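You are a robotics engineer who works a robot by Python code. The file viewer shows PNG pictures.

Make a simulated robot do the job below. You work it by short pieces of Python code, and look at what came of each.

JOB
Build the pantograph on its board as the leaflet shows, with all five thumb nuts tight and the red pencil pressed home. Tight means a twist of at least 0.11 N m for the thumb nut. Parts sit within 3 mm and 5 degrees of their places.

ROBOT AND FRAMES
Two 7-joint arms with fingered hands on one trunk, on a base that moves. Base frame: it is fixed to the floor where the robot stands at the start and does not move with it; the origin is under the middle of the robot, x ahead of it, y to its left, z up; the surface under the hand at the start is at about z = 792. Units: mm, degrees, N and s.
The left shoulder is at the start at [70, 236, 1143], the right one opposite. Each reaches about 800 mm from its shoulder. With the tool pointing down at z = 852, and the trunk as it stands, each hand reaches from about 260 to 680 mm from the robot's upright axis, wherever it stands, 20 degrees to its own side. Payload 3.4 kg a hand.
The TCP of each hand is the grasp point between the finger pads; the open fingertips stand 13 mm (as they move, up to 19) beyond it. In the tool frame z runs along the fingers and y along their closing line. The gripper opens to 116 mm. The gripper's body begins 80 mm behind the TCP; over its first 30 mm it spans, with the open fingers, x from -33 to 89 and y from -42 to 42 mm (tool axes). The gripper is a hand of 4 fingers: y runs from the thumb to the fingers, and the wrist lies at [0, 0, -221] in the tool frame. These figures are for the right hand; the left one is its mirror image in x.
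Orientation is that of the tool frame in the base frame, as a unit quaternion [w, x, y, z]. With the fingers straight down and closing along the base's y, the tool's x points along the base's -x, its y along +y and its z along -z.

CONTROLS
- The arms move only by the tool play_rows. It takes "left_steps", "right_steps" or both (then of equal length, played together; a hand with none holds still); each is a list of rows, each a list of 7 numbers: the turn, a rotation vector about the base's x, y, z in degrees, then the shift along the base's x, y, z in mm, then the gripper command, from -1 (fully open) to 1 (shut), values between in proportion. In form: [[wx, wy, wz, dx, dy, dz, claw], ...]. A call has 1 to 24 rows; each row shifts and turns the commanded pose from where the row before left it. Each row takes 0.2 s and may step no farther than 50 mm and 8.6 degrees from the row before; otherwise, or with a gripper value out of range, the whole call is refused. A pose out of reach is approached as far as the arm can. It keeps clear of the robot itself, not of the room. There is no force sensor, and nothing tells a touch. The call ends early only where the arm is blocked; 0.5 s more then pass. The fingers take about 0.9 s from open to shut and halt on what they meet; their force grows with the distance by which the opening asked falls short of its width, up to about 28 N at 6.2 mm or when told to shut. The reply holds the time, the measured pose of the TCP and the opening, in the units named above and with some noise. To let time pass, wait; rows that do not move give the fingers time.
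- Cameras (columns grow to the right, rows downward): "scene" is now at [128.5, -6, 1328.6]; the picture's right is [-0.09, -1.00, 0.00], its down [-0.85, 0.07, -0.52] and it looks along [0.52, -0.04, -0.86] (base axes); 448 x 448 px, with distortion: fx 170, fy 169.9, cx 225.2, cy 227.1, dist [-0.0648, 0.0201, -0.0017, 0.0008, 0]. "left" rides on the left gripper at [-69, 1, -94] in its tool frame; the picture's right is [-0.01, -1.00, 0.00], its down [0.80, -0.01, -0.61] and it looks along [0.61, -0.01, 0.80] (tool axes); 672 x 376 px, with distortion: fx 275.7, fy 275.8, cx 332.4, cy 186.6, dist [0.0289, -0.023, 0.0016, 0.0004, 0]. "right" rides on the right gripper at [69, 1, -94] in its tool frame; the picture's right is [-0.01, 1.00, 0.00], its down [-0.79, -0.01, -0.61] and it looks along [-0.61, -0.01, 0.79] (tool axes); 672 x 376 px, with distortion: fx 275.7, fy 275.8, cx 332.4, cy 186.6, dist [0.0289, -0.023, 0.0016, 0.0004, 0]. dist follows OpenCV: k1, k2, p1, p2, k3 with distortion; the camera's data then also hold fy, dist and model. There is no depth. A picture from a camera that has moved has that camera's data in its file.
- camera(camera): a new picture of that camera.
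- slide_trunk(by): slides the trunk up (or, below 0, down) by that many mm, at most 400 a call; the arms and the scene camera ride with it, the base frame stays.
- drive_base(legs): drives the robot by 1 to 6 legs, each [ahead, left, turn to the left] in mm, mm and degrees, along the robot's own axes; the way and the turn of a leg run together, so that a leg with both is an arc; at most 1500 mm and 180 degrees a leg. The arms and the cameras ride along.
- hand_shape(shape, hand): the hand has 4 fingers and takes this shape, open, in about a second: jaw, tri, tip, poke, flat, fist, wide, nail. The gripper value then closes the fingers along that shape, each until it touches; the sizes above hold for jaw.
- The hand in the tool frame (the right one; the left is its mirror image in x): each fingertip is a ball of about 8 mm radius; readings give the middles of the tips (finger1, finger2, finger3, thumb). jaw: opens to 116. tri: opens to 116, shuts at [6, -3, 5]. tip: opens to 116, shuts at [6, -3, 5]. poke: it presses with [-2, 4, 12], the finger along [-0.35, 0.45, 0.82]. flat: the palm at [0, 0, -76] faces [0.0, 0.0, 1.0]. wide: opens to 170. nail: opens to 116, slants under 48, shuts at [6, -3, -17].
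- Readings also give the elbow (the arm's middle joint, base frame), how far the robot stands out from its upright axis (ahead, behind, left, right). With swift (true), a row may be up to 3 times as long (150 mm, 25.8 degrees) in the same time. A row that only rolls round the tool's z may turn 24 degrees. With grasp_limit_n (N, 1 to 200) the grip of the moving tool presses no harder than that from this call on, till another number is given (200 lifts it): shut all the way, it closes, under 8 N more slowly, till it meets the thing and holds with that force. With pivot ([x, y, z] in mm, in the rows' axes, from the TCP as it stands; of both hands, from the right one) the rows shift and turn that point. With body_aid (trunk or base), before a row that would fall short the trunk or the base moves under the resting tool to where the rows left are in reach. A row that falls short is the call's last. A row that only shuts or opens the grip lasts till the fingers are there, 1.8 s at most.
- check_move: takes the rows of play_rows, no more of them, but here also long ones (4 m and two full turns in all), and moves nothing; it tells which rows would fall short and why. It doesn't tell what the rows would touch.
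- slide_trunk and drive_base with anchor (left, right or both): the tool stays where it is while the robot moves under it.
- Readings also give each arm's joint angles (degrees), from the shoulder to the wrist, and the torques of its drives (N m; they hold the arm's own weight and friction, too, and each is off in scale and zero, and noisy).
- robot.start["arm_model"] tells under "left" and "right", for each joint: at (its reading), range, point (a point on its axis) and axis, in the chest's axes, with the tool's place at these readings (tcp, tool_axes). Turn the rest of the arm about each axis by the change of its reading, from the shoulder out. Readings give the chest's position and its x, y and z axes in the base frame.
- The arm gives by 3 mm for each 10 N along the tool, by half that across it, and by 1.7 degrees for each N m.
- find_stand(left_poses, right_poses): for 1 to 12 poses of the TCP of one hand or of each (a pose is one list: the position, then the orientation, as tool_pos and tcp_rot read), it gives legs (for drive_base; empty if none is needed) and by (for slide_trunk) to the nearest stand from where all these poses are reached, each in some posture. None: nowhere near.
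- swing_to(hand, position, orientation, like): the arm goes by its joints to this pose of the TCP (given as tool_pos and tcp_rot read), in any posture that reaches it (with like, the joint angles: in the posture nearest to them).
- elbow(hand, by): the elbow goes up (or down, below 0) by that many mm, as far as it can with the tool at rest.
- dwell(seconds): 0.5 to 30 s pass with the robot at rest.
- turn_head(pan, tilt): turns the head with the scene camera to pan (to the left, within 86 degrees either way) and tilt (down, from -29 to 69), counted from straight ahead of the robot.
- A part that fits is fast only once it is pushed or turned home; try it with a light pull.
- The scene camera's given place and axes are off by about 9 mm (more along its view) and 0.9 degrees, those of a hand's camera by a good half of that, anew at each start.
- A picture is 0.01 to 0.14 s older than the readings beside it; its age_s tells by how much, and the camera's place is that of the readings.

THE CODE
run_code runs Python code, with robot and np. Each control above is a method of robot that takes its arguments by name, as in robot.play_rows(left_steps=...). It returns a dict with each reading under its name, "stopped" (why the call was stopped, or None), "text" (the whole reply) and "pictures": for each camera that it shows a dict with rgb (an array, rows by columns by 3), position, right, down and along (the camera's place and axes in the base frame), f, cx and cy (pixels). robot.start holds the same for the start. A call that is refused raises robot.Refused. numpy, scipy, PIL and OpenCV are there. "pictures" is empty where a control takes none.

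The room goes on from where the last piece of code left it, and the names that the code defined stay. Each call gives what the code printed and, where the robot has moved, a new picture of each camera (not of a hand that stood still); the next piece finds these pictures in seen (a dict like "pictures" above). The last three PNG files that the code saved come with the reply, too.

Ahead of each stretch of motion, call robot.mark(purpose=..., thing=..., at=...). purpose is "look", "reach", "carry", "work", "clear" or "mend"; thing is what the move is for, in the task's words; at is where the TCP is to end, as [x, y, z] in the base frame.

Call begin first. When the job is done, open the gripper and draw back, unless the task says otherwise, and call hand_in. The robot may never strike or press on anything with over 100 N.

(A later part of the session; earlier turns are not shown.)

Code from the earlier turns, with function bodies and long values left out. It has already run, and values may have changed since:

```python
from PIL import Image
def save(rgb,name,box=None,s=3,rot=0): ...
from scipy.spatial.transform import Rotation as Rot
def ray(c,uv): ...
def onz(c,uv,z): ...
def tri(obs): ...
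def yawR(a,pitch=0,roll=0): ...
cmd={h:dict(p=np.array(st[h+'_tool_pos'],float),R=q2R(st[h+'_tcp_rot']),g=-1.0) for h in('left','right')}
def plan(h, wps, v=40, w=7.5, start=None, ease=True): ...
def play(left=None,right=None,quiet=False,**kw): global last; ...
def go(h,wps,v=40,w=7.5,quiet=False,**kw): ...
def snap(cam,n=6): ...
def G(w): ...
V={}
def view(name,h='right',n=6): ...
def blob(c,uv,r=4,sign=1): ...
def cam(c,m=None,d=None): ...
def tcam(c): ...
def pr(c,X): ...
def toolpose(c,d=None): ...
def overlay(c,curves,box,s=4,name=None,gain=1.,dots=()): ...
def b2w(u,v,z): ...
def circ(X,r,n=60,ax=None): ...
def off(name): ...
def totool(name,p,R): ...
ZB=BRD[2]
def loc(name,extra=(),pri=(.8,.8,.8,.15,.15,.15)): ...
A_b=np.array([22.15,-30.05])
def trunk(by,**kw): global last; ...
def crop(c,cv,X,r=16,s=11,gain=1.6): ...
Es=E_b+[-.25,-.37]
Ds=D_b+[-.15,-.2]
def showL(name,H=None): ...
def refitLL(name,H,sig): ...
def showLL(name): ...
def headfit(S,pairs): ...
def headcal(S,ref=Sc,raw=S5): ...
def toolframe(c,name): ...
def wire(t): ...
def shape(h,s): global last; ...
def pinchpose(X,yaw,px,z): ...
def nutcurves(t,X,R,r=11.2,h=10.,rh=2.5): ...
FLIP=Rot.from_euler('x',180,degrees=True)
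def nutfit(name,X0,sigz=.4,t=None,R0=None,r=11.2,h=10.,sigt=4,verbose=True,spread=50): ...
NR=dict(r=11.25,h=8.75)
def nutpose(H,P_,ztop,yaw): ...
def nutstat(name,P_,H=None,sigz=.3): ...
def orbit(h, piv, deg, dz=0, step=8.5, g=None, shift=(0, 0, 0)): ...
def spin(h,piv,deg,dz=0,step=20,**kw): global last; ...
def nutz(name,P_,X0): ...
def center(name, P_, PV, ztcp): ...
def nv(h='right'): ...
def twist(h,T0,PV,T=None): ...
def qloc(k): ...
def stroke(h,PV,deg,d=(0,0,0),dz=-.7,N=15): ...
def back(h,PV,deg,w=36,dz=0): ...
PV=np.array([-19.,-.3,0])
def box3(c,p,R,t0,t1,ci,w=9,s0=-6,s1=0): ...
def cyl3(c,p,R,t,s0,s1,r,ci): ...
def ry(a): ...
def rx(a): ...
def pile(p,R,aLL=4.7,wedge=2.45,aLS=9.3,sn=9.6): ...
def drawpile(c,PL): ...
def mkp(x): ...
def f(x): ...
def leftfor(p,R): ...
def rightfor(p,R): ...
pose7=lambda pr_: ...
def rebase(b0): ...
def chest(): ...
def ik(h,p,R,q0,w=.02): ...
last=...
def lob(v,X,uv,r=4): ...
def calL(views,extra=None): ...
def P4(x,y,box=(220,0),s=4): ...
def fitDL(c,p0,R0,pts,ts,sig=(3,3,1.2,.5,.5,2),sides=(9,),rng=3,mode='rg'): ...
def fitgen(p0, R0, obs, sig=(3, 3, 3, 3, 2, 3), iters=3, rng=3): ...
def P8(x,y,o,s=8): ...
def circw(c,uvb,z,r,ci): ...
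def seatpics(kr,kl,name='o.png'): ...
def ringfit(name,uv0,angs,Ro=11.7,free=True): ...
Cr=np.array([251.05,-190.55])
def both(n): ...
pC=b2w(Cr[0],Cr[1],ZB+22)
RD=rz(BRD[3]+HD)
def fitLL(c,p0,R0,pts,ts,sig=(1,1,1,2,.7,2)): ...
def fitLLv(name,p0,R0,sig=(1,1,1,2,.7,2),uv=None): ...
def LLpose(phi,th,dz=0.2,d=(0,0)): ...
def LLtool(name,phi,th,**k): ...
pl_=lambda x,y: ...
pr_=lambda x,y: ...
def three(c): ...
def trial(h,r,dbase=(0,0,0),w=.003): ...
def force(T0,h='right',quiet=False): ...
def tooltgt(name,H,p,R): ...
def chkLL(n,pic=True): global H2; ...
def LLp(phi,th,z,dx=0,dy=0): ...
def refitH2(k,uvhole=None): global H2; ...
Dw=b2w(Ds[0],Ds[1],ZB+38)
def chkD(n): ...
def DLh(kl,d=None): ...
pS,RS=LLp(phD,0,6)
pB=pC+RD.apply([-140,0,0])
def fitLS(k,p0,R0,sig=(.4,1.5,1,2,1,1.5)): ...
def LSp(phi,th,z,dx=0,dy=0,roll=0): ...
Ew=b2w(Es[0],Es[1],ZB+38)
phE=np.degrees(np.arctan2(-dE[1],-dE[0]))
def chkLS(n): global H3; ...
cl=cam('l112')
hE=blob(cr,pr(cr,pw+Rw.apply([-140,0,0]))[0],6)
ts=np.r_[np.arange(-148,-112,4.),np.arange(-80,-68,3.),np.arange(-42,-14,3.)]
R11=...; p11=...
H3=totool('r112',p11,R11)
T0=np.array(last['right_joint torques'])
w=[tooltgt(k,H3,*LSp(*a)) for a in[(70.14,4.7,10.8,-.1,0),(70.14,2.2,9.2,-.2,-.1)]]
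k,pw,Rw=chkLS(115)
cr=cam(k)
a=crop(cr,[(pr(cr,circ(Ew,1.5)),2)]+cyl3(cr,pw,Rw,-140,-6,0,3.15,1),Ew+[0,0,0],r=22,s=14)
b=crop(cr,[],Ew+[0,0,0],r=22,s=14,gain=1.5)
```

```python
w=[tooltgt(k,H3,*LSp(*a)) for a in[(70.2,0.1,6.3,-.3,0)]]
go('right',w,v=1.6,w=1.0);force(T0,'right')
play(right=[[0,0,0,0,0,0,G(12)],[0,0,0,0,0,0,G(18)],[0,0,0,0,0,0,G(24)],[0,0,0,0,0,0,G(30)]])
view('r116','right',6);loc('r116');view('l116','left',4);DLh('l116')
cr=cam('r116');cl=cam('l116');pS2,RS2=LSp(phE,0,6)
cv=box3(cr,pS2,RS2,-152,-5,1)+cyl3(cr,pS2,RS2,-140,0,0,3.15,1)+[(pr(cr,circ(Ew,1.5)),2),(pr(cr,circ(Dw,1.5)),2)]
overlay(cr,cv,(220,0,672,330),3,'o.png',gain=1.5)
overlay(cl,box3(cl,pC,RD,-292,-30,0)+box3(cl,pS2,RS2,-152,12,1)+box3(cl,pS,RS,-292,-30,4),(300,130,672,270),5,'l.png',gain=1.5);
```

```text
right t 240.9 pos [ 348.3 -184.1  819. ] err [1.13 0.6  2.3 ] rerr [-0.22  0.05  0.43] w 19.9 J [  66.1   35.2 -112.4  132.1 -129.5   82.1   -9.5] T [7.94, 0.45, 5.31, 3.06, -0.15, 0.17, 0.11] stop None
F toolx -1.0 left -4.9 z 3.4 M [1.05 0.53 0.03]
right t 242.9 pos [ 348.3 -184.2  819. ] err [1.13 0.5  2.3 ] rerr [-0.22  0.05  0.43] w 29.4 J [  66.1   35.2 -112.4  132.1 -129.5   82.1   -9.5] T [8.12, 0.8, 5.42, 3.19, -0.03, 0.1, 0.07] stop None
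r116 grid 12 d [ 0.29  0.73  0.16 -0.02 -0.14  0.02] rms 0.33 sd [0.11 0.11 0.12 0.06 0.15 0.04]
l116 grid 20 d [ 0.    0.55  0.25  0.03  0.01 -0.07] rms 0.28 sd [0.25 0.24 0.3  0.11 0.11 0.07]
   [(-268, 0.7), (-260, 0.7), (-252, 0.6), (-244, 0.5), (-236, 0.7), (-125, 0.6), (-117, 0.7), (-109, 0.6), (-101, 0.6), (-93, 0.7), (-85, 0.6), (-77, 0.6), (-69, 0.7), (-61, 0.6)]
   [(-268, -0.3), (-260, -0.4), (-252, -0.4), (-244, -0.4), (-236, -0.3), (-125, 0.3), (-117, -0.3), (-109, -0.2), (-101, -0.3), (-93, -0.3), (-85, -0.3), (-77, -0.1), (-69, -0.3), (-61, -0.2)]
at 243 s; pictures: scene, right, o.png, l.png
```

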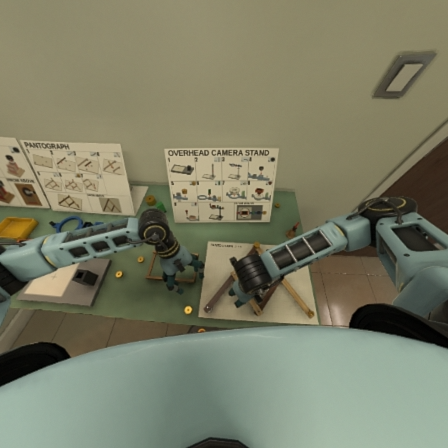

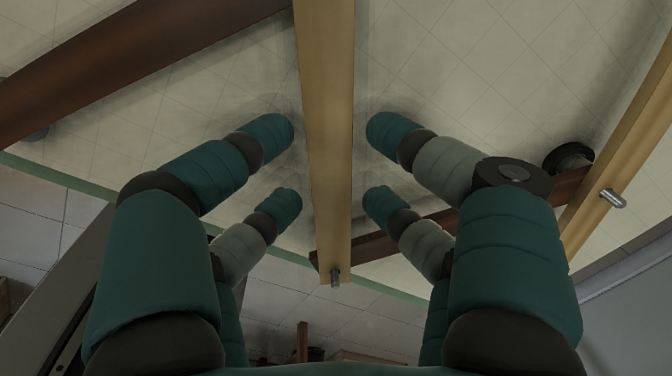

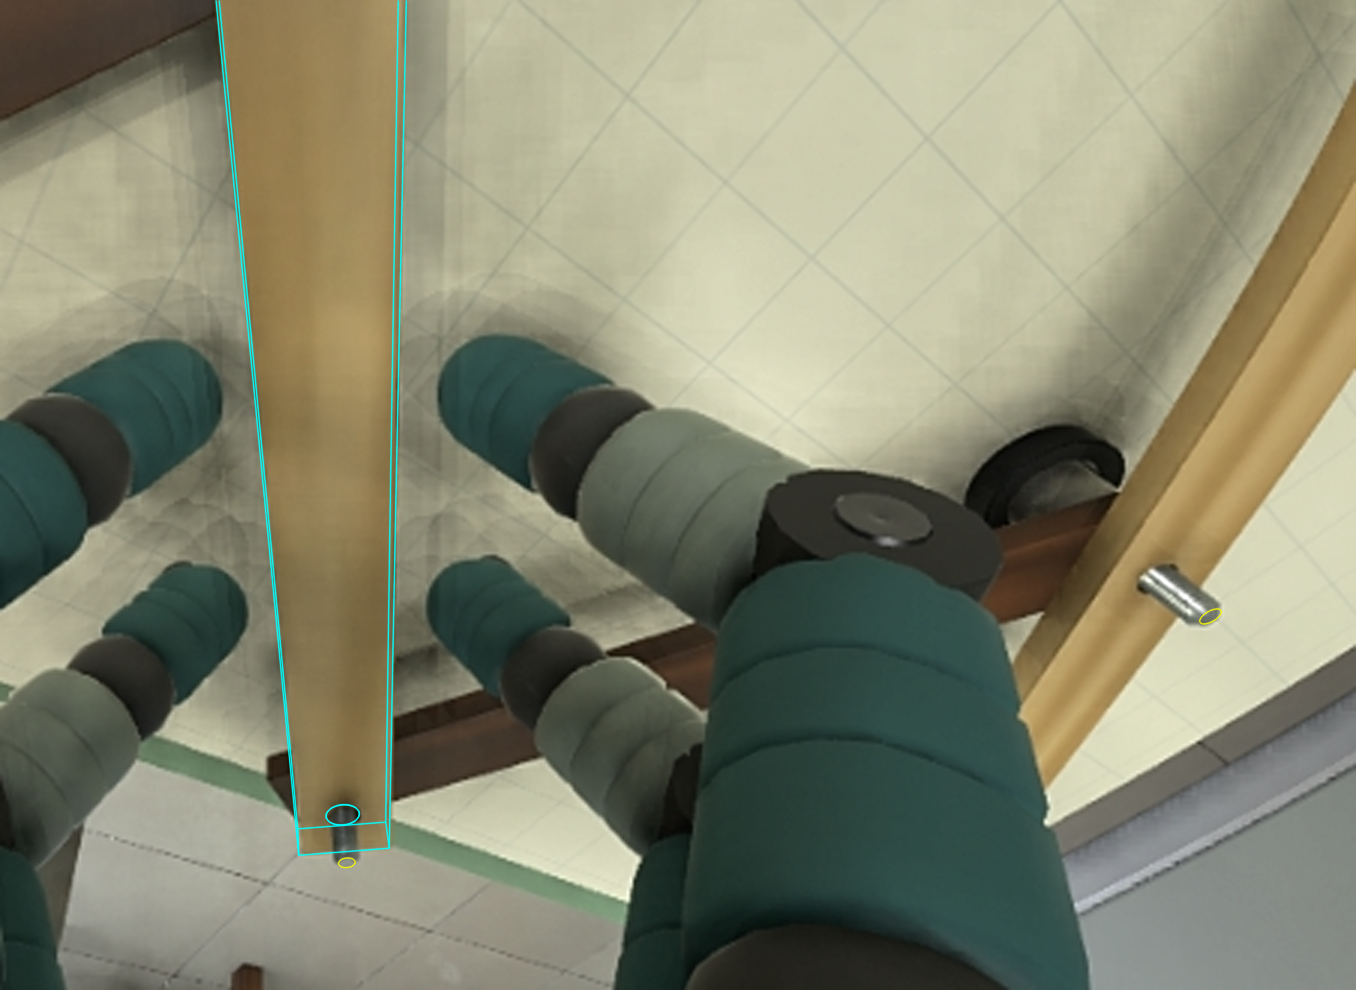

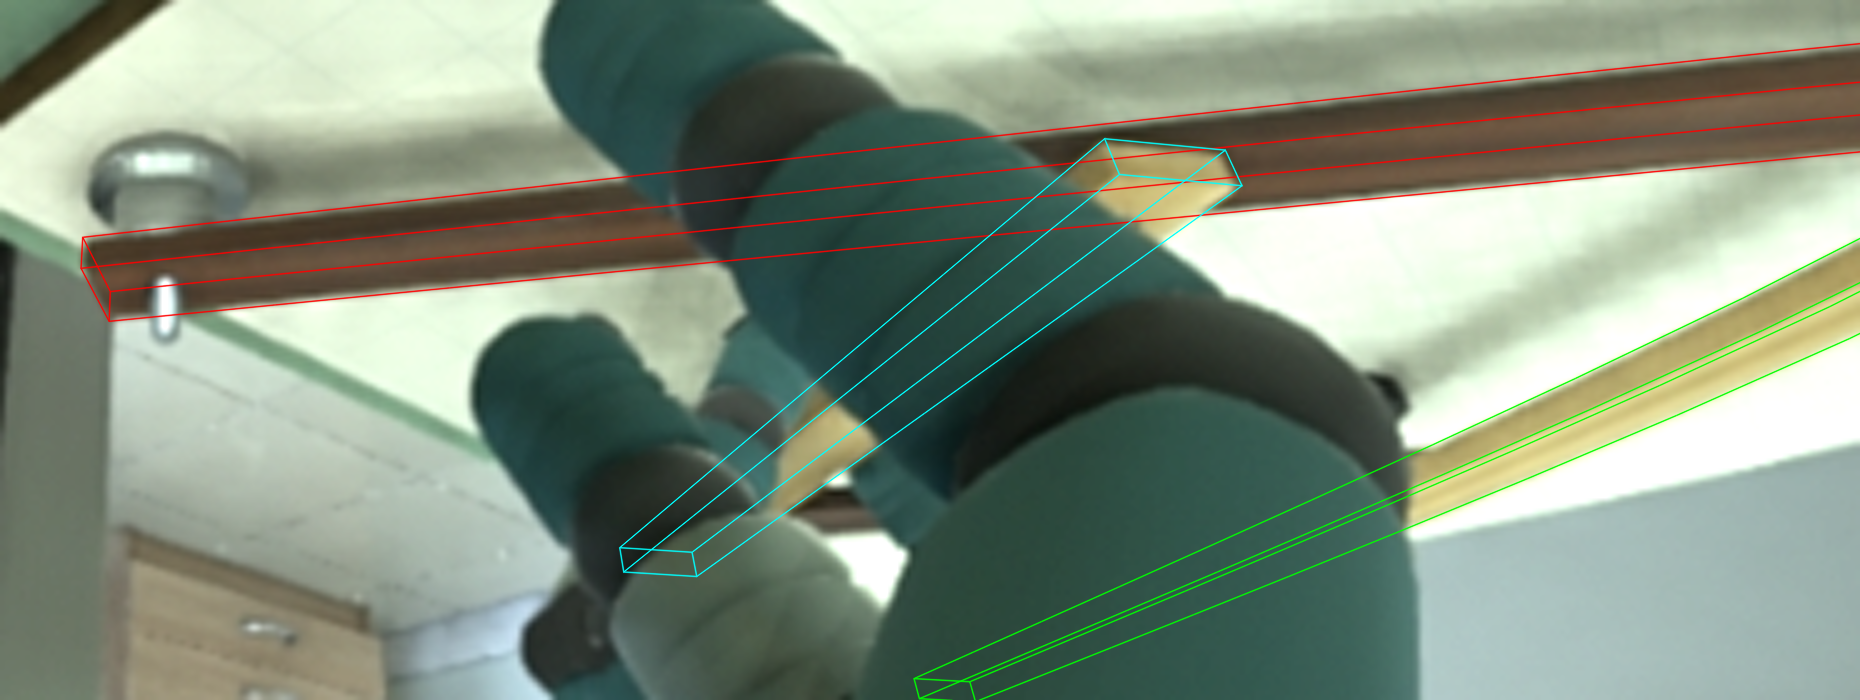

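```python
print(FLIP.as_matrix(),NR,PV if 'PV' in globals() else None)
N5=np.array([730.26,-399.48,791.1])
def handpts():
    P=[]
    for x in(-19,19):
        for s in(-1,1):
            for f_ in np.linspace(0,1,5): P.append((x,s*(25+16*f_),4.5-48.5*f_,9+3*f_))
            for f_ in np.linspace(0,1,4): P.append((x,s*(41-14*f_),-44-45*f_,13))
    for z in(-85,-100,-120):
        for x in(-18,18):
            for y in(-27,0,27): P.append((x,y,z,16))
    for x in(-40,-50):
        for z in(-103,-117): P+= [(x,-5,z,11),(x,5,z,11)]
    for x in(45,60,75):
        for z in(-92,-108): P+=[(x,-8,z,15),(x,8,z,15)]
    for z in range(-140,-200,-15): P.append((0,0,z,38))
    P.append((0,0,-221,58));return np.array(P,float)
HP=handpts()
e0,e1=np.array([641.6,-341.9,781]),np.array([807,-359,1032.]);ue=(e1-e0)/np.linalg.norm(e1-e0);ve=np.array([.03,1,0]);ve-=ue*(ve@ue);ve/=np.linalg.norm(ve)
def leafclear(p,R):
    X=p+R.apply(HP[:,:3])-e0;a=np.clip(X@ue,0,np.linalg.norm(e1-e0));b=np.clip(X@ve,0,400);d=np.linalg.norm(X-a[:,None]*ue-b[:,None]*ve,axis=1)-HP[:,3];i=d.argmin();return round(d[i],1),HP[i,:3]
for hd in(180,200,215,225,235,245,270,300,315,325,340):
    R=yawR(hd-180);p=N5-R.apply([-19,0,0]);p[2]=793.4;q,er=ik('right',p+[0,0,140],R,np.array([90,60,-80,50,-85,100,-26-(hd-350)]),w=.003)
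    print(hd,p.round(0),leafclear(p,R),leafclear(p+[0,0,15],R)[0],q.round(0),round(er,1))
s=snap('scene',6); save(s['rgb'],'s.png',box=(240,140,320,250),s=10)
```

```text
[[ 1.  0.  0.]
 [ 0. -1. -0.]
 [ 0.  0. -1.]] {'r': 11.25, 'h': 8.75} [-19.   -0.3   0. ]
180 [ 711. -399.  793.] (np.float64(3.5), array([ 19.  ,  36.33, -59.  ])) -1.0 [ 81.  37. -87.  55. -94.  84. 108.] 0.0
200 [ 712. -406.  793.] (np.float64(8.9), array([ -18.,   27., -120.])) 8.4 [ 81.  37. -87.  54. -94.  84.  87.] 0.0
215 [ 715. -410.  793.] (np.float64(12.4), array([ -18.,   27., -100.])) 10.4 [ 81.  37. -87.  53. -94.  84.  71.] 0.0
225 [ 717. -413.  793.] (np.float64(15.9), array([ -18.,   27., -100.])) 12.6 [ 81.  36. -87.  51. -94.  84.  60.] 0.0
235 [ 719. -415.  793.] (np.float64(13.5), array([ -50.,    5., -117.])) 9.1 [ 81.  35. -87.  50. -94.  84.  49.] 0.0
245 [ 722. -417.  793.] (np.float64(9.7), array([ -50.,    5., -117.])) 6.5 [ 81.  35. -87.  48. -94.  84.  38.] 0.0
270 [ 730. -418.  793.] (np.float64(6.8), array([ -50.,    5., -117.])) 5.8 [ 81.  32. -87.  42. -94.  84.  10.] 0.0
300 [ 740. -416.  793.] (np.float64(9.3), array([ -50.,   -5., -103.])) 9.8 [ 82.  27. -87.  35. -94.  84. -23.] 0.0
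315 [ 744. -413.  793.] (np.float64(13.2), array([   0.,    0., -221.])) 14.3 [ 82.  25. -87.  31. -93.  84. -39.] 0.0
325 [ 746. -410.  793.] (np.float64(10.1), array([   0.,    0., -221.])) 10.5 [ 82.  24. -87.  29. -93.  84. -50.] 0.0
340 [ 748. -406.  793.] (np.float64(5.4), array([   0.,    0., -221.])) 6.5 [ 82.  22. -87.  27. -93.  84. -65.] 0.0
at 243 s; pictures: s.png
```

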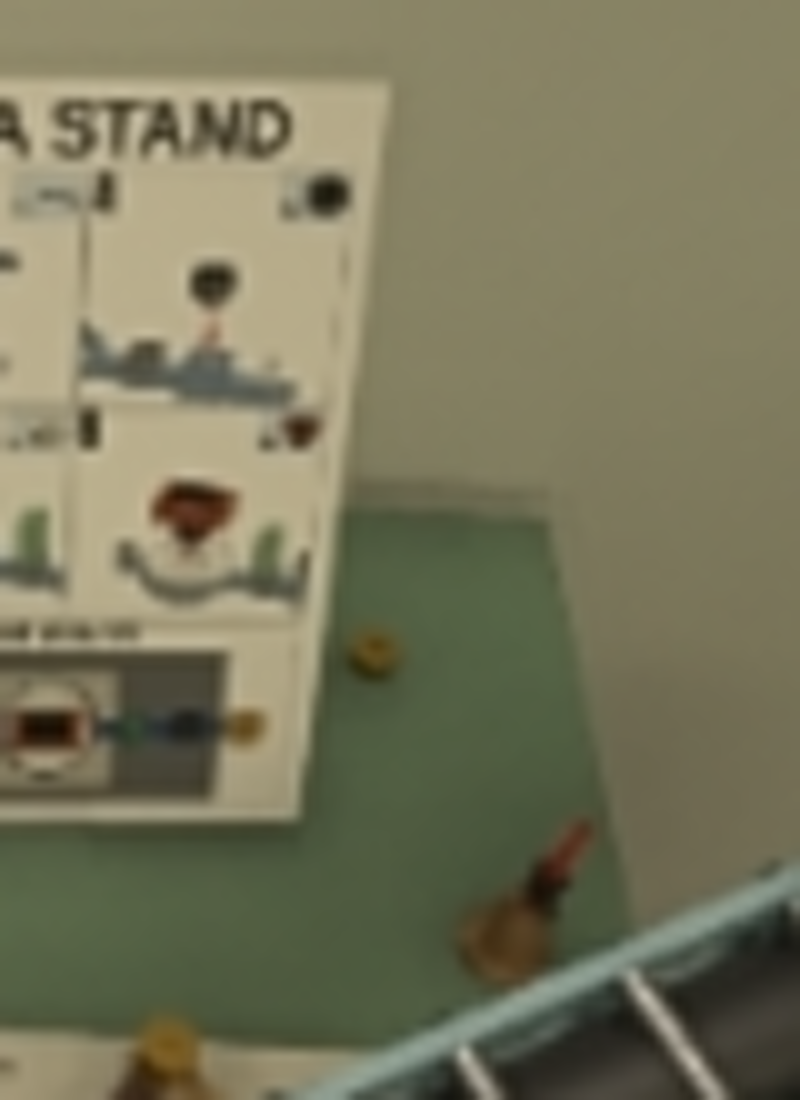

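```python
R5=yawR(225-180);p5=N5-R5.apply([-19,0,0]);p5[2]=793.4
for dz in(0,60,110):
    q,er=ik('right',p5+[0,0,dz],R5,np.array([81,36,-87,51,-94,84,60]),w=.003);print(dz,q.round(0),round(er,1))
p=cmd['right']['p'];R=cmd['right']['R'];print(R.apply([1,0,0]))
wA=[(p+[0,0,14],None,G(32),8),(p+[12,-4,60],None,G(34),24),([500,-250,915],yawR(-20-180),None,36)]
wB=[([625,-395,915],yawR(-85-180),None,36),([690,-440,880],yawR(-125-180),None,30),(p5+[-6,-14,42],R5,G(36),20)]
rr=plan('right',wA+wB,w=8);pp_=p.copy();RR_=R
for r in rr:
    RR_=Rot.from_rotvec(r[:3],degrees=True)*RR_;pp_=pp_+r[3:6];X=pp_+RR_.apply(HP[:,:3])
    dp=np.sqrt(((X[:,:2]-[569.4,-414.9])**2).sum(1)+np.clip(X[:,2]-876,0,None)**2)-HP[:,3]-4
    print(pp_.round(0),'leaflet',leafclear(pp_,RR_)[0],'pencil',dp.min().round(0))
```

```text
0 [ 68.  15. -86.  13. -93.  69.  42.] 0.0
60 [ 73.  30. -88.  41. -95.  75.  56.] 0.0
110 [ 78.  35. -88.  48. -94.  81.  59.] 0.0
[ 0.91  0.41 -0.01]
[ 347. -185.  824.] leaflet 251.3 pencil 260.0
[ 347. -185.  831.] leaflet 254.7 pencil 260.0
[ 353. -187.  854.] leaflet 261.9 pencil 256.0
[ 359. -189.  877.] leaflet 267.1 pencil 253.0
[ 383. -199.  883.] leaflet 248.8 pencil 231.0
[ 406. -209.  889.] leaflet 231.6 pencil 210.0
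[ 430. -219.  896.] leaflet 215.7 pencil 190.0
[ 453. -230.  902.] leaflet 198.1 pencil 172.0
[ 477. -240.  909.] leaflet 179.5 pencil 155.0
[ 500. -250.  915.] leaflet 161.2 pencil 138.0
[ 514. -266.  915.] leaflet 147.5 pencil 120.0
[ 528. -282.  915.] leaflet 134.2 pencil 101.0
[ 542. -298.  915.] leaflet 121.3 pencil 84.0
[ 556. -314.  915.] leaflet 108.8 pencil 67.0
[ 569. -331.  915.] leaflet 96.7 pencil 52.0
[ 583. -347.  915.] leaflet 85.3 pencil 40.0
[ 597. -363.  915.] leaflet 77.9 pencil 31.0
[ 611. -379.  915.] leaflet 71.0 pencil 29.0
[ 625. -395.  915.] leaflet 61.5 pencil 34.0
[ 638. -404.  908.] leaflet 52.7 pencil 38.0
[ 651. -413.  901.] leaflet 50.9 pencil 45.0
[ 664. -422.  894.] leaflet 56.4 pencil 54.0
[ 677. -431.  887.] leaflet 57.9 pencil 64.0
[ 690. -440.  880.] leaflet 53.5 pencil 74.0
[ 697. -436.  865.] leaflet 41.5 pencil 74.0
[ 704. -431.  850.] leaflet 30.7 pencil 76.0
[ 711. -427.  835.] leaflet 24.4 pencil 82.0
at 243 s; pictures: none, as the robot has not moved
```

```python
robot.mark(purpose="reach",thing="thumb nut",at=[float(x) for x in p5])
go('right',wA,w=8)
view('r117','right',6);loc('r117');save(V['r117']['rgb'],'r.png',s=2)
trunk(-110,anchor='both')
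rr=plan('right',wB,w=8);print(robot.check_move(right_steps=rr)['text'])
```

```text
right t 245.6 pos [ 502.  -250.3  917.8] err [ 2.  -0.3  2.8] rerr [ 0.11 -0.02  0.55] w 33.7 J [  75.9   52.   -91.   121.  -103.7   84.1   -0.7] T [10.21, 1.51, 7.17, 1.6, -0.12, 0.03, 0.13] stop None
r117 grid 52 d [ 0.53  0.76  0.14 -0.03  0.05  0.02] rms 0.21 sd [0.18 0.21 0.12 0.06 0.07 0.03]
left t 247.7 pos [397.9  -2.  869.5] err [-0.1  0.   1.5] rerr [ 0.11 -0.03 -0.01] w 59.5 J [ 67.7  48.  -76.1 128.4 -83.   89.1  20.9] T [7.28, 0.46, 5.34, 0.96, 0.25, -0.31, -0.1] stop None
right t 247.7 pos [ 501.6 -247.   920. ] err [1.6 3.  5. ] rerr [ 0.09 -0.13  0.66] w 33.7 J [ 87.9  52.6 -83.3 123.5 -88.4  94.8   0.2] T [9.95, 0.09, 7.08, 0.03, -0.02, 0.01, 0.1] stop None
[117.0, -89.4, 1117.4] 1226.5
every row is in reach
right fingertips at the last pose, as now bent (base frame): [[682.0, -421.0, 834.0], [708.0, -394.0, 834.0], [744.0, -429.0, 835.0], [717.0, -456.0, 834.0]]
at 248 s; pictures: scene, right, r.png
```

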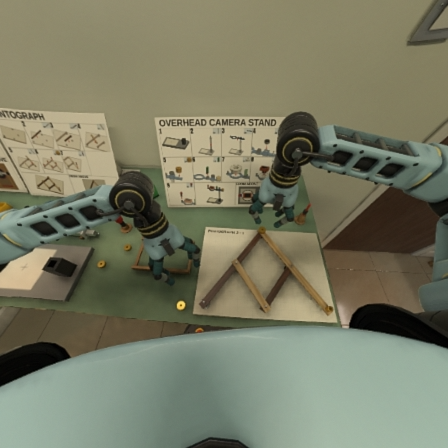

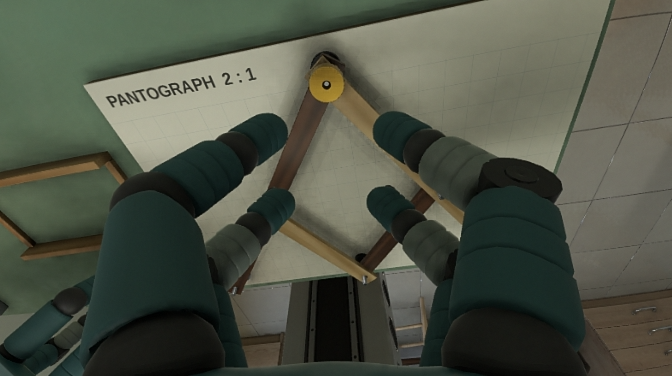

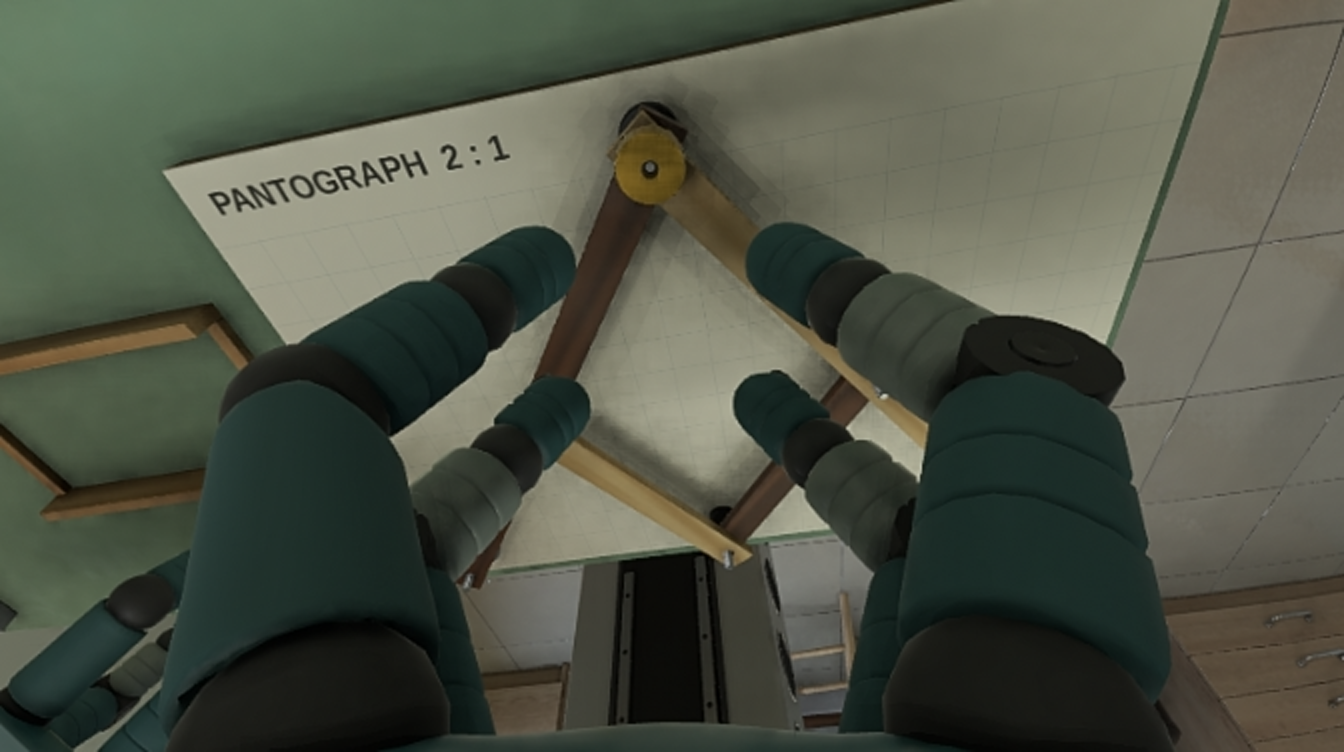

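```python
go('right',wB[:2],w=8)
view('r118','right',6);cr=cam('r118')
cv=[(pr(cr,np.linspace(e0,e0+.45*(e1-e0),12)),0),(pr(cr,circ(N5,11.25)),1)]
overlay(cr,cv,(0,0,672,376),2,'o.png',gain=1.5);print(last['right_elbow'])
```

```text
right t 251.7 pos [ 691.6 -438.1  885.2] err [1.6 1.9 5.2] rerr [ 0.05 -0.1   0.69] w 33.7 J [ 84.5  46.9 -82.3  65.2 -95.   91.5  52.4] T [14.38, 0.91, 7.24, 0.13, -0.05, 0.1, 0.01] stop None
[391.5, -504.9, 1102.0]
at 252 s; pictures: scene, right, o.png
```

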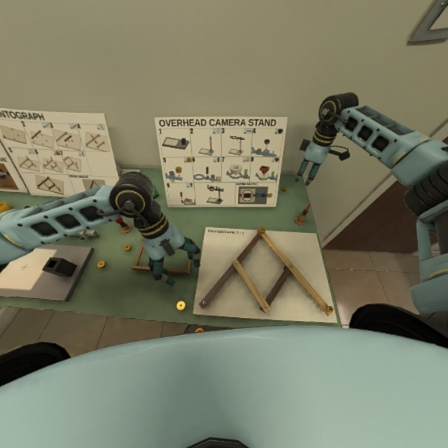

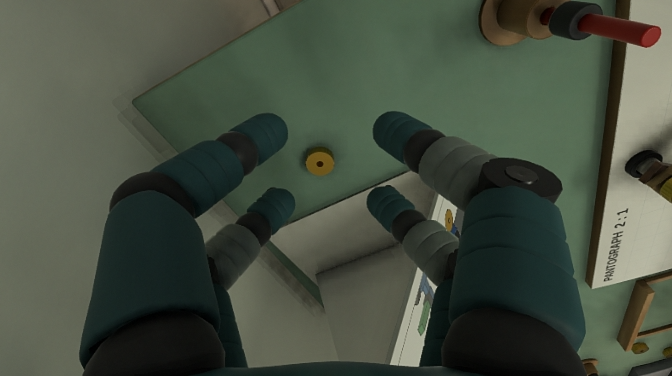

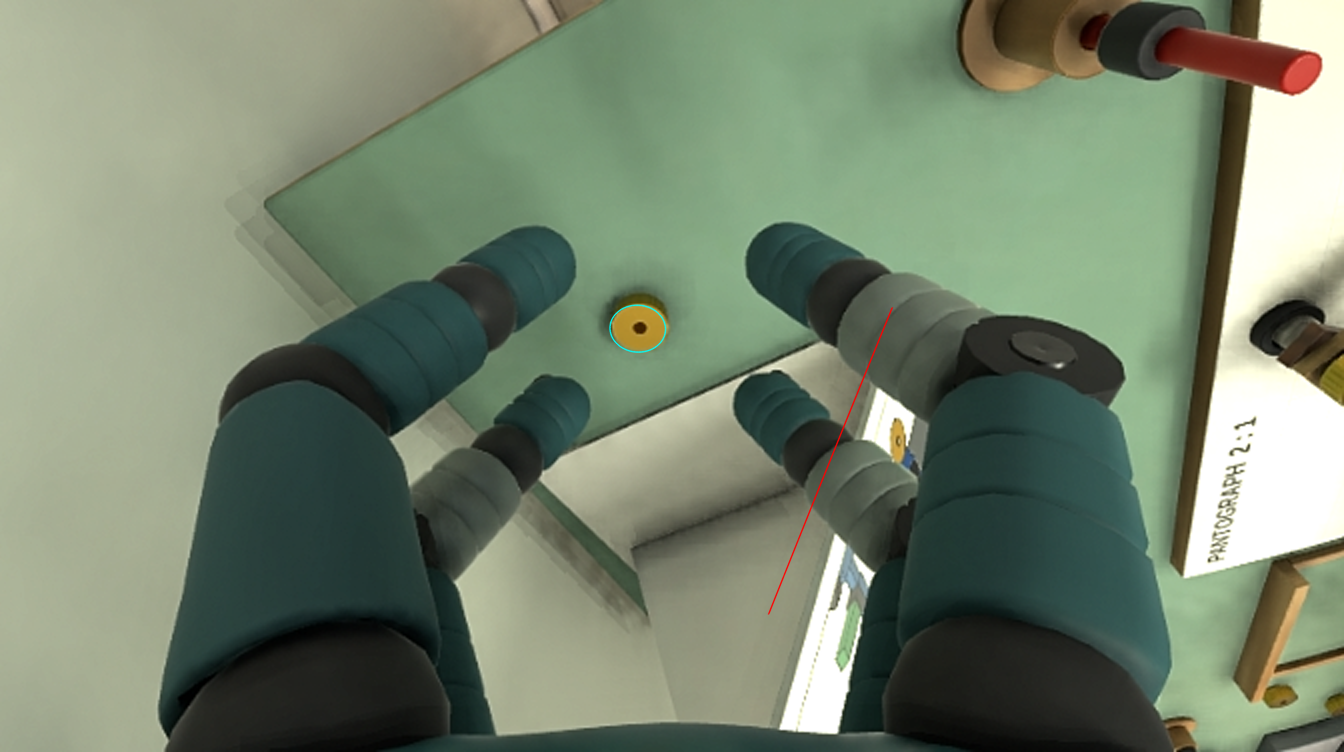

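```python
s=snap('scene',6);save(s['rgb'],'s.png',box=(255,105,305,220),s=10)
def plane(c,a,b):
    nn=np.cross(ray(c,a),ray(c,b));nn/=np.linalg.norm(nn);return nn,nn@c['position']
n1,d1=plane(cr,(438.3,194.8),(389.8,364.8))
print(onz(cr,(407.3,170.8),781.1),onz(cr,(284.8,224.8),781.1))
print(pr(s,np.array([e0,e1,N5])))
n2,d2=plane(s,(286.3,118.5),(276.0,207.3))
for z in(781,850,900,950,1030): print(z,np.linalg.solve(np.array([n1,n2,[0,0,1]]),[d1,d2,z]))
```

```text
[ 675.29 -344.31  781.1 ] [ 805.28 -356.02  781.1 ]
[[279.04 204.63]
 [291.56 115.8 ]
 [287.78 185.65]]
781 [ 643.87 -331.64  781.  ]
850 [ 684.69 -333.2   850.  ]
900 [ 714.26 -334.33  900.  ]
950 [ 743.84 -335.46  950.  ]
1030 [ 791.17 -337.27 1030.  ]
at 252 s; pictures: s.png
```

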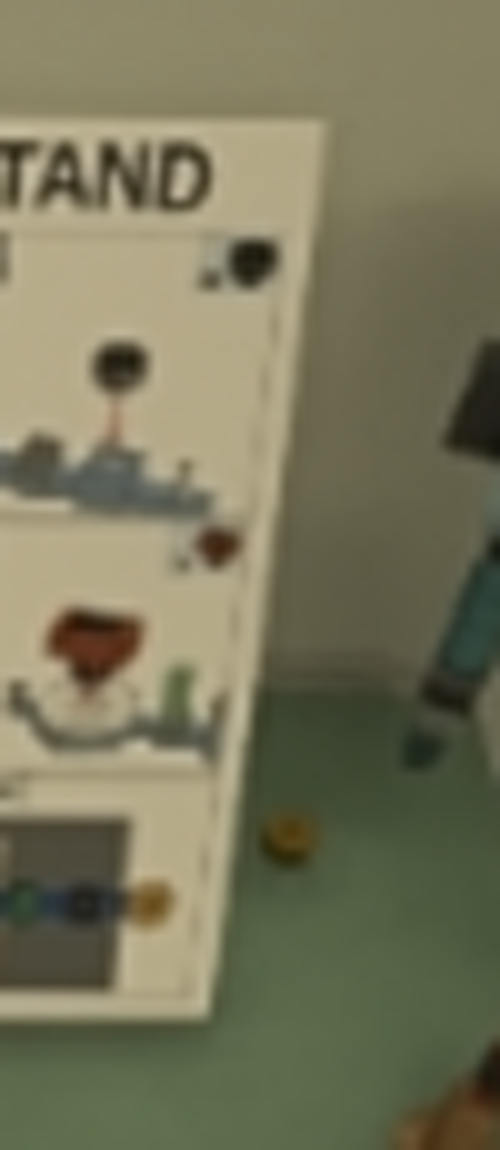

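```python
hole=blob(cr,(319.5,163.6),4);X=onz(cr,hole,791.1);print(X)
N5=X.copy();p5=N5-R5.apply([-19,0,0]);p5[2]=793.4
o,oR=off('r118')
go('right',[(p5+o+[-3,-7,30],oR*R5,G(36),16)],w=8)
view('r119','right',6);cr=cam('r119');tp,tR=toolpose(V['r119'])
X0=tR.inv().apply(N5-tp);print(X0)
HN=nutfit('r119',X0,sigz=3,**NR);print(tp+tR.apply(HN[0]))
t=tcam('r119');print(tri([(cam('r118'),hole),(cr,pr(t,HN[0])[0])]))
a=crop(t,[(c_,1) for c_ in nutcurves(t,*HN,11.25,8.75)],HN[0],r=40,s=8);Image.fromarray(a).save('o.png')
```

```text
[ 729.19 -399.47  791.1 ]
right t 253.4 pos [ 713.1 -419.2  823. ] err [2.25 3.   4.6 ] rerr [0.01 0.33 0.48] w 35.2 J [ 79.1  38.4 -83.6  53.9 -96.6  85.   60.7] T [15.47, 1.65, 6.24, 0.16, -0.03, 0.12, 0.07] stop None
[-25.68   2.24  31.35]
r119 nut [-25.64   1.86  29.81] tilt [ 0.07 -0.22] n 17 17 17 rms 0.44 mean -0.06
[ 729.45 -399.76  792.64]
(array([ 725.21, -404.28,  800.99]), [array([0.1, 0.1]), array([-0.2, -0.1])])
at 253 s; pictures: scene, right, o.png
```

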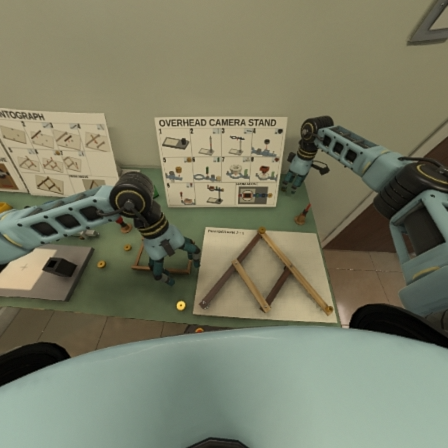

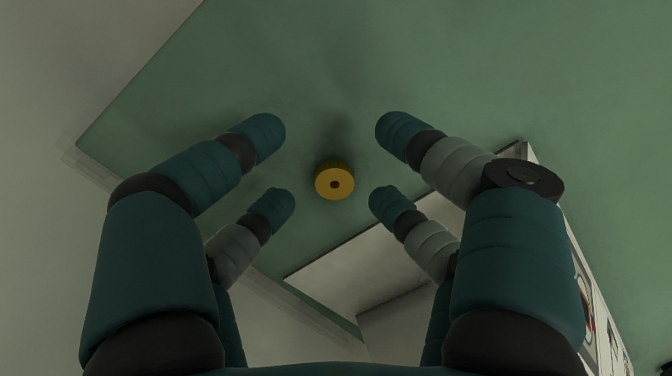

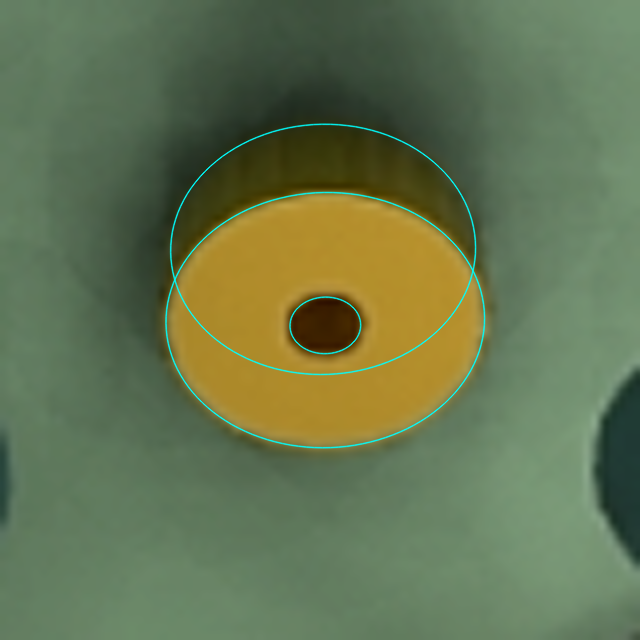

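```python
Xn=np.array([-26.2,1.9,30.5]);Nw=tp+tR.apply(Xn)
o,oR=off('r119');pt=Nw-R5.apply([-19,-.3,2.3])
go('right',[(pt+o+[0,0,14],oR*R5,G(35),10),(pt+o+[0,0,5],None,None,4)],w=8)
view('r120','right',6);tp,tR=toolpose(V['r120']);X0=tR.inv().apply(Nw-tp);print(X0,tp,leafclear(tp,tR))
HN=nutfit('r120',X0,sigz=3,**NR);print(tp+tR.apply(HN[0]))
t=tcam('r120');a=crop(t,[(c_,1) for c_ in nutcurves(t,*HN,11.25,8.75)],HN[0],r=70,s=6);Image.fromarray(a).save('o.png');T0=np.array(last['right_joint torques'])
```

```text
right t 255.0 pos [ 716.4 -414.   798.7] err [2.2  1.65 3.67] rerr [0.01 0.11 0.77] w 35.2 J [ 76.9  36.5 -84.   51.9 -97.4  81.7  60.2] T [14.67, 3.26, 6.17, 0.78, -0.08, -0.03, 0.09] stop None
[-19.11   0.88   6.32] [ 716.96 -413.53  798.22] (np.float64(15.9), array([-19.  ,  36.33, -59.  ]))
r120 nut [-18.46   0.1    7.32] tilt [-0.27 -0.26] n 17 17 17 rms 0.12 mean 0.0
[ 729.91 -400.36  790.95]
at 255 s; pictures: scene, right, o.png
```

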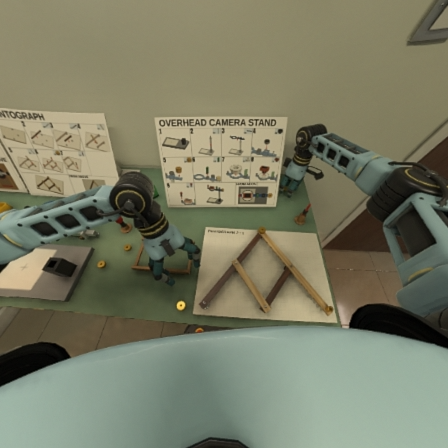

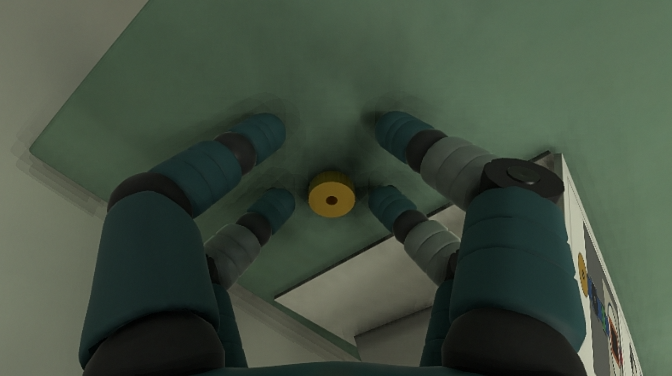

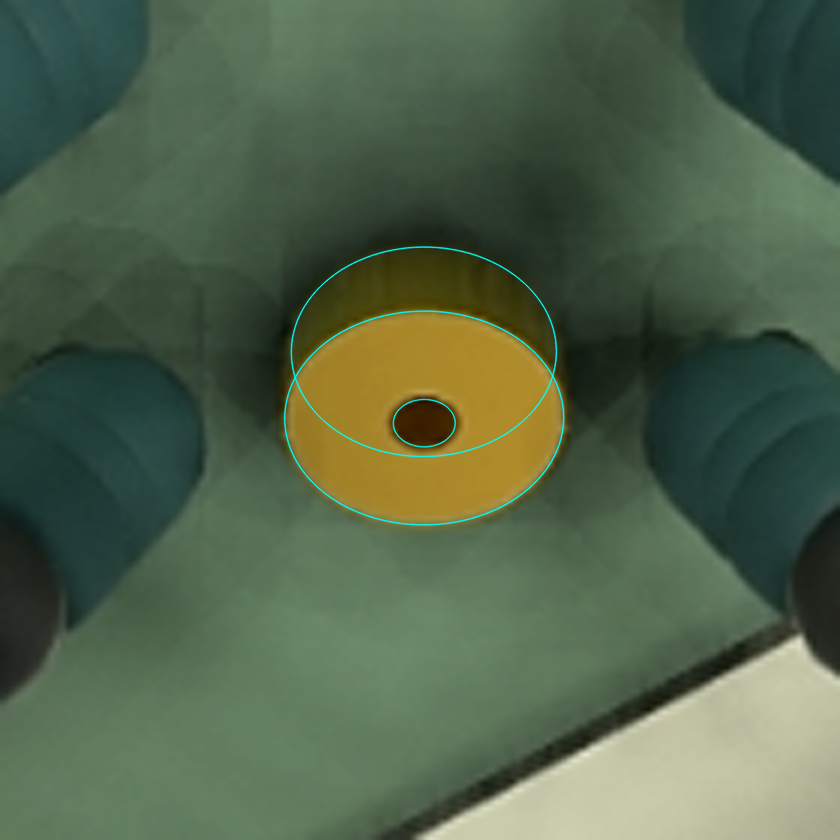

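```python
p=cmd['right']['p']
go('right',[(p+R5.apply([.4,0,5.0]),None,G(32))],v=1.7)
view('r121','right',4);force(T0,'right');H_=nutfit('r121',[-19,0,2.3],sigz=3,**NR);print(last['right_fingertips'])
if H_[0][2]<3.0:
    play(right=[[0,0,0,0,0,0,G(27)],[0,0,0,0,0,0,1.0]],grasp_limit_n=10)
    view('r122','right',4);force(T0,'right');print(last['right_fingertips']);H_=nutfit('r122',[-19,0,2.3],sigz=3,**NR)
    t=tcam('r122');a=crop(t,[(c_,1) for c_ in nutcurves(t,*H_,11.25,8.75)],H_[0],r=70,s=6);Image.fromarray(a).save('o.png')
```

```text
right t 256.0 pos [ 715.9 -413.5  794.6] err [1.98 2.44 4.57] rerr [0.01 0.11 0.77] w 31.9 J [ 76.5  36.3 -84.1  51.6 -97.5  81.2  60.1] T [14.62, 1.78, 5.99, 0.46, -0.01, 0.0, 0.03] stop None
F toolx 6.8 left -5.5 z 1.8 M [ 0.13 -1.97 -0.05]
r121 nut [-18.29  -0.37   2.71] tilt [-0.11 -0.21] n 17 17 17 rms 0.16 mean 0.0
[[19.3, 24.1, 4.1], [-19.2, 24.0, 3.8], [-18.9, -23.9, 4.8], [19.2, -24.2, 5.6]]
right t 258.4 pos [ 716.  -413.6  794.7] err [2.08 2.34 4.67] rerr [0.01 0.11 0.77] w 3.6 J [ 76.5  36.4 -84.1  51.6 -97.5  81.2  60.1] T [14.63, 2.17, 6.17, 0.61, -0.06, 0.1, 0.08] stop None
F toolx 4.7 left -3.4 z 0.8 M [ 0.2  -1.39 -0.  ]
[[19.0, 6.0, 4.4], [-18.7, 18.5, 4.4], [-19.1, -15.8, 4.0], [19.2, -4.4, 4.0]]
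r122 nut [-18.13   1.11   2.49] tilt [ 0.28 -0.55] n 17 17 17 rms 0.14 mean -0.0
at 258 s; pictures: scene, right, o.png
```

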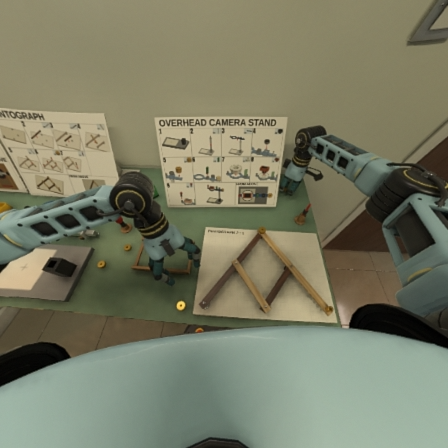

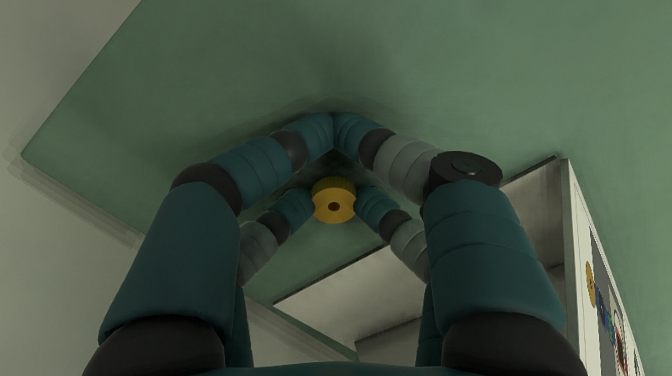

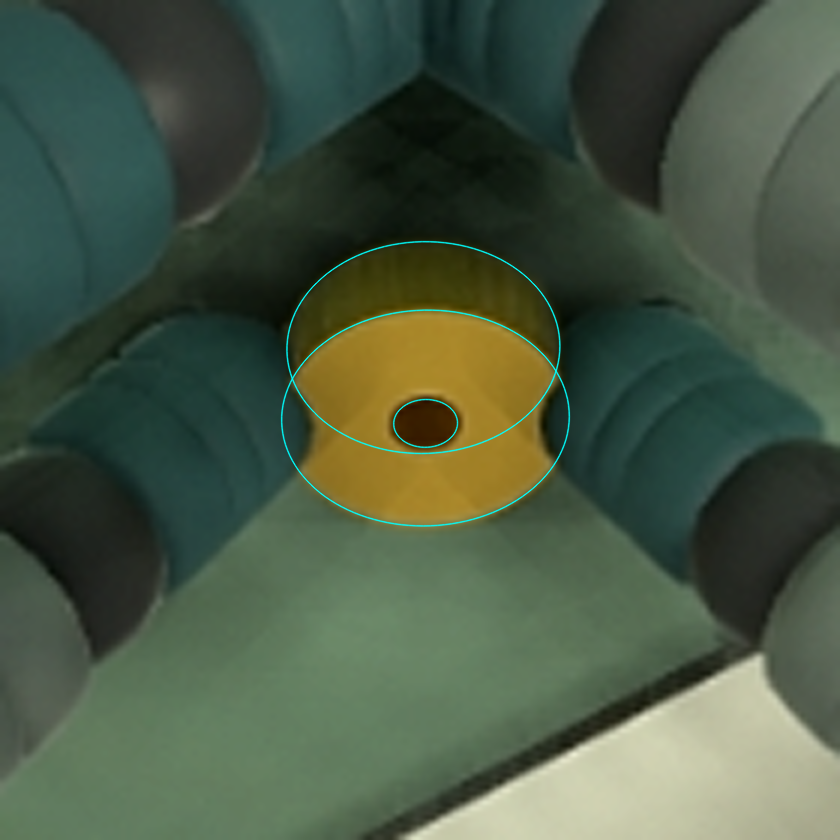

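```python
Aw=b2w(*A_b,ZB+31.5)
robot.mark(purpose="carry",thing="thumb nut",at=[float(Aw[0]),float(Aw[1]),float(ZB+43)])
p=cmd['right']['p']
go('right',[(p+[0,-1,10],None,None)],v=4)
view('r123','right',4);print(last['right_fingertips']);HN=nutfit('r123',[-18.2,1,2.5],sigz=3,**NR)
t=tcam('r123');a=crop(t,[(c_,1) for c_ in nutcurves(t,*HN,11.25,8.75)],HN[0],r=50,s=6);Image.fromarray(a).save('o.png')
```

```text
right t 259.5 pos [ 717.3 -412.6  803.5] err [3.38 4.34 3.47] rerr [-0.1   0.07  0.77] w 4.4 J [ 77.4  36.7 -83.8  52.2 -97.3  82.3  60.2] T [15.78, 1.54, 6.33, -0.21, -0.02, 0.15, 0.01] stop None
[[19.0, 6.0, 4.4], [-18.7, 18.5, 4.4], [-18.6, -14.5, 4.5], [19.2, -4.4, 4.0]]
r123 nut [-17.9    1.2    2.22] tilt [ 0.46 -1.02] n 17 17 17 rms 0.1 mean -0.0
at 259 s; pictures: scene, right, o.png
```

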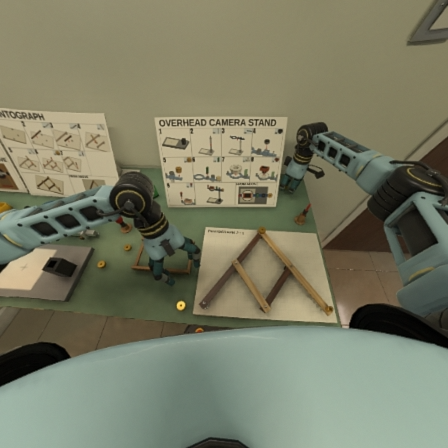

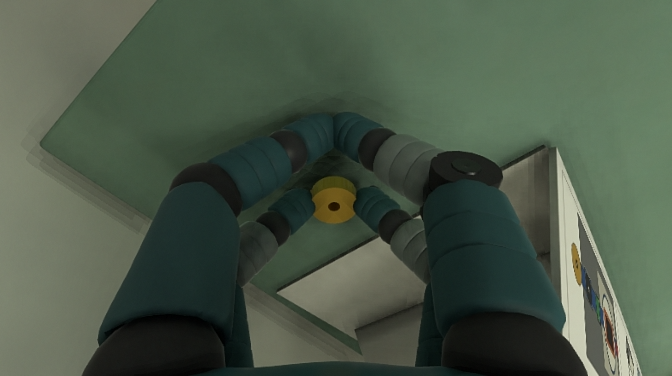

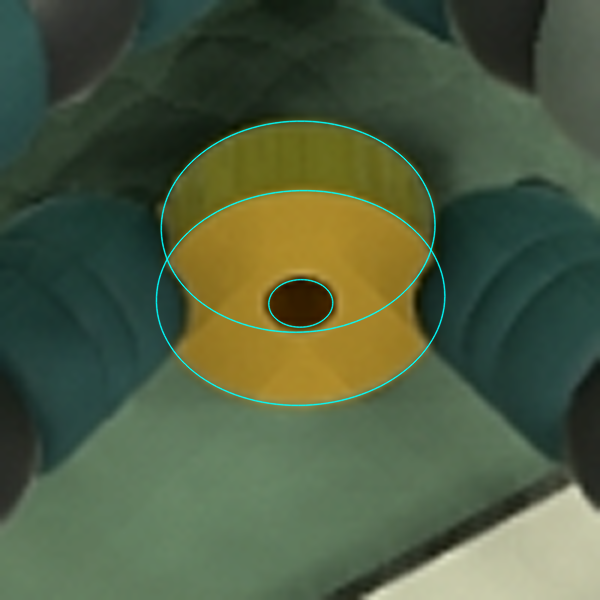

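```python
go('right',[([703,-428,835],None,None,14),([685,-436,885],yawR(235-180),None,20),([640,-395,915],yawR(250-180),None,26),([600,-335,915],yawR(270-180),None,28)],w=6)
k=nv('right');HN=nutfit(k,HN[0],sigz=3,**NR);print(last['right_fingertips'])
db=np.array([-45-113.7,-55+88.5,0])
def reach(h,X,hd,z,px=-19,q0=None,db=db):
    R=yawR(hd-180) if h=='right' else yawR(hd)
    p=np.r_[X[:2],z]-R.apply([px if h=='right' else -px,0,0])
    q,er=ik(h,p-db,R,np.array([80,30,-85,100,-90,90,0] if q0 is None else q0,float),w=.003);return q.round(0).tolist(),round(er,1)
W=lambda P_:b2w(P_[0],P_[1],0)
Bb=(A_b+Cr)/2;Fb=2*np.array(Ds)-Cr
for nm,X,z in[('A',W(A_b),830),('C',W(Cr),833),('D',W(Ds),833),('E',W(Es),833),('N3',np.array([317.8,13.1]),794),('PEN',np.array([569.4,-414.9]),862),('F',W(Fb),880)]:
    print('right',nm,[reach('right',X,hd,z) for hd in(0,180)])
for nm,X,z in[('B',W(Bb),833),('E',W(Es),833),('N1',np.array([460.9,272.6]),794),('N2',np.array([514,199.]),794)]:
    print('left',nm,[reach('left',X,hd,z) for hd in(0,90,180)])
```

```text
right t 262.6 pos [ 602.  -332.8  920.3] err [2.  2.2 5.3] rerr [-0.    0.16  0.49] w 4.4 J [ 86.5  53.9 -81.6 100.  -91.1  95.8  45.5] T [11.83, 1.79, 8.57, -0.21, 0.13, -0.09, 0.01] stop None
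r81 nut [-18.21   1.21   2.48] tilt [ 0.74 -0.59] n 17 17 17 rms 0.1 mean 0.0
[[19.0, 6.0, 4.4], [-18.7, 18.5, 4.4], [-18.6, -14.5, 4.5], [19.2, -4.4, 4.0]]
right A [([79.0, 19.0, -92.0, 105.0, -101.0, 87.0, -4.0], np.float64(0.0)), ([130.0, -5.0, -135.0, 113.0, -54.0, 39.0, 172.0], np.float64(0.0))]
right C [([82.0, 30.0, -88.0, 66.0, -96.0, 85.0, -54.0], np.float64(0.0)), ([76.0, 37.0, -81.0, 81.0, -101.0, 89.0, 133.0], np.float64(0.0))]
right D [([79.0, 60.0, -88.0, 107.0, -98.0, 84.0, -42.0], np.float64(0.0)), ([72.0, 65.0, -82.0, 117.0, -100.0, 86.0, 142.0], np.float64(0.0))]
right E [([78.0, 54.0, -91.0, 129.0, -102.0, 86.0, -15.0], np.float64(0.0)), ([63.0, 56.0, -78.0, 137.0, -108.0, 93.0, 169.0], np.float64(0.0))]
right N3 [([76.0, 5.0, -95.0, 90.0, -103.0, 84.0, -3.0], np.float64(0.0)), ([123.0, -18.0, -135.0, 98.0, -49.0, 39.0, 172.0], np.float64(0.0))]
right PEN [([86.0, 23.0, -87.0, 21.0, -93.0, 87.0, -92.0], np.float64(0.0)), ([83.0, 41.0, -83.0, 54.0, -96.0, 88.0, 102.0], np.float64(0.0))]
right F [([80.0, 91.0, -85.0, 136.0, -93.0, 87.0, -44.0], np.float64(0.0)), ([111.0, 99.0, -115.0, 144.0, -95.0, 91.0, 135.0], np.float64(0.8))]
left B [([81.0, -8.0, -91.0, 59.0, -97.0, 86.0, -23.0], np.float64(0.0)), ([79.0, -1.0, -88.0, 71.0, -101.0, 88.0, 72.0], np.float64(0.0)), ([72.0, -4.0, -80.0, 72.0, -111.0, 95.0, 163.0], np.float64(0.0))]
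left E [([80.0, -13.0, -93.0, 77.0, -99.0, 87.0, 0.0], np.float64(0.0)), ([74.0, -8.0, -89.0, 86.0, -106.0, 93.0, 94.0], np.float64(0.0)), ([118.0, -23.0, -123.0, 85.0, -48.0, 52.0, 172.0], np.float64(8.5))]
left N1 [([76.0, 54.0, -89.0, 81.0, -96.0, 79.0, -63.0], np.float64(0.0)), ([74.0, 59.0, -87.0, 86.0, -97.0, 79.0, 27.0], np.float64(0.0)), ([71.0, 61.0, -84.0, 93.0, -100.0, 80.0, 122.0], np.float64(0.0))]
left N2 [([78.0, 36.0, -89.0, 64.0, -96.0, 80.0, -61.0], np.float64(0.0)), ([76.0, 42.0, -87.0, 72.0, -98.0, 81.0, 30.0], np.float64(0.0)), ([72.0, 44.0, -82.0, 79.0, -102.0, 83.0, 125.0], np.float64(0.0))]
at 263 s; pictures: scene, right
```

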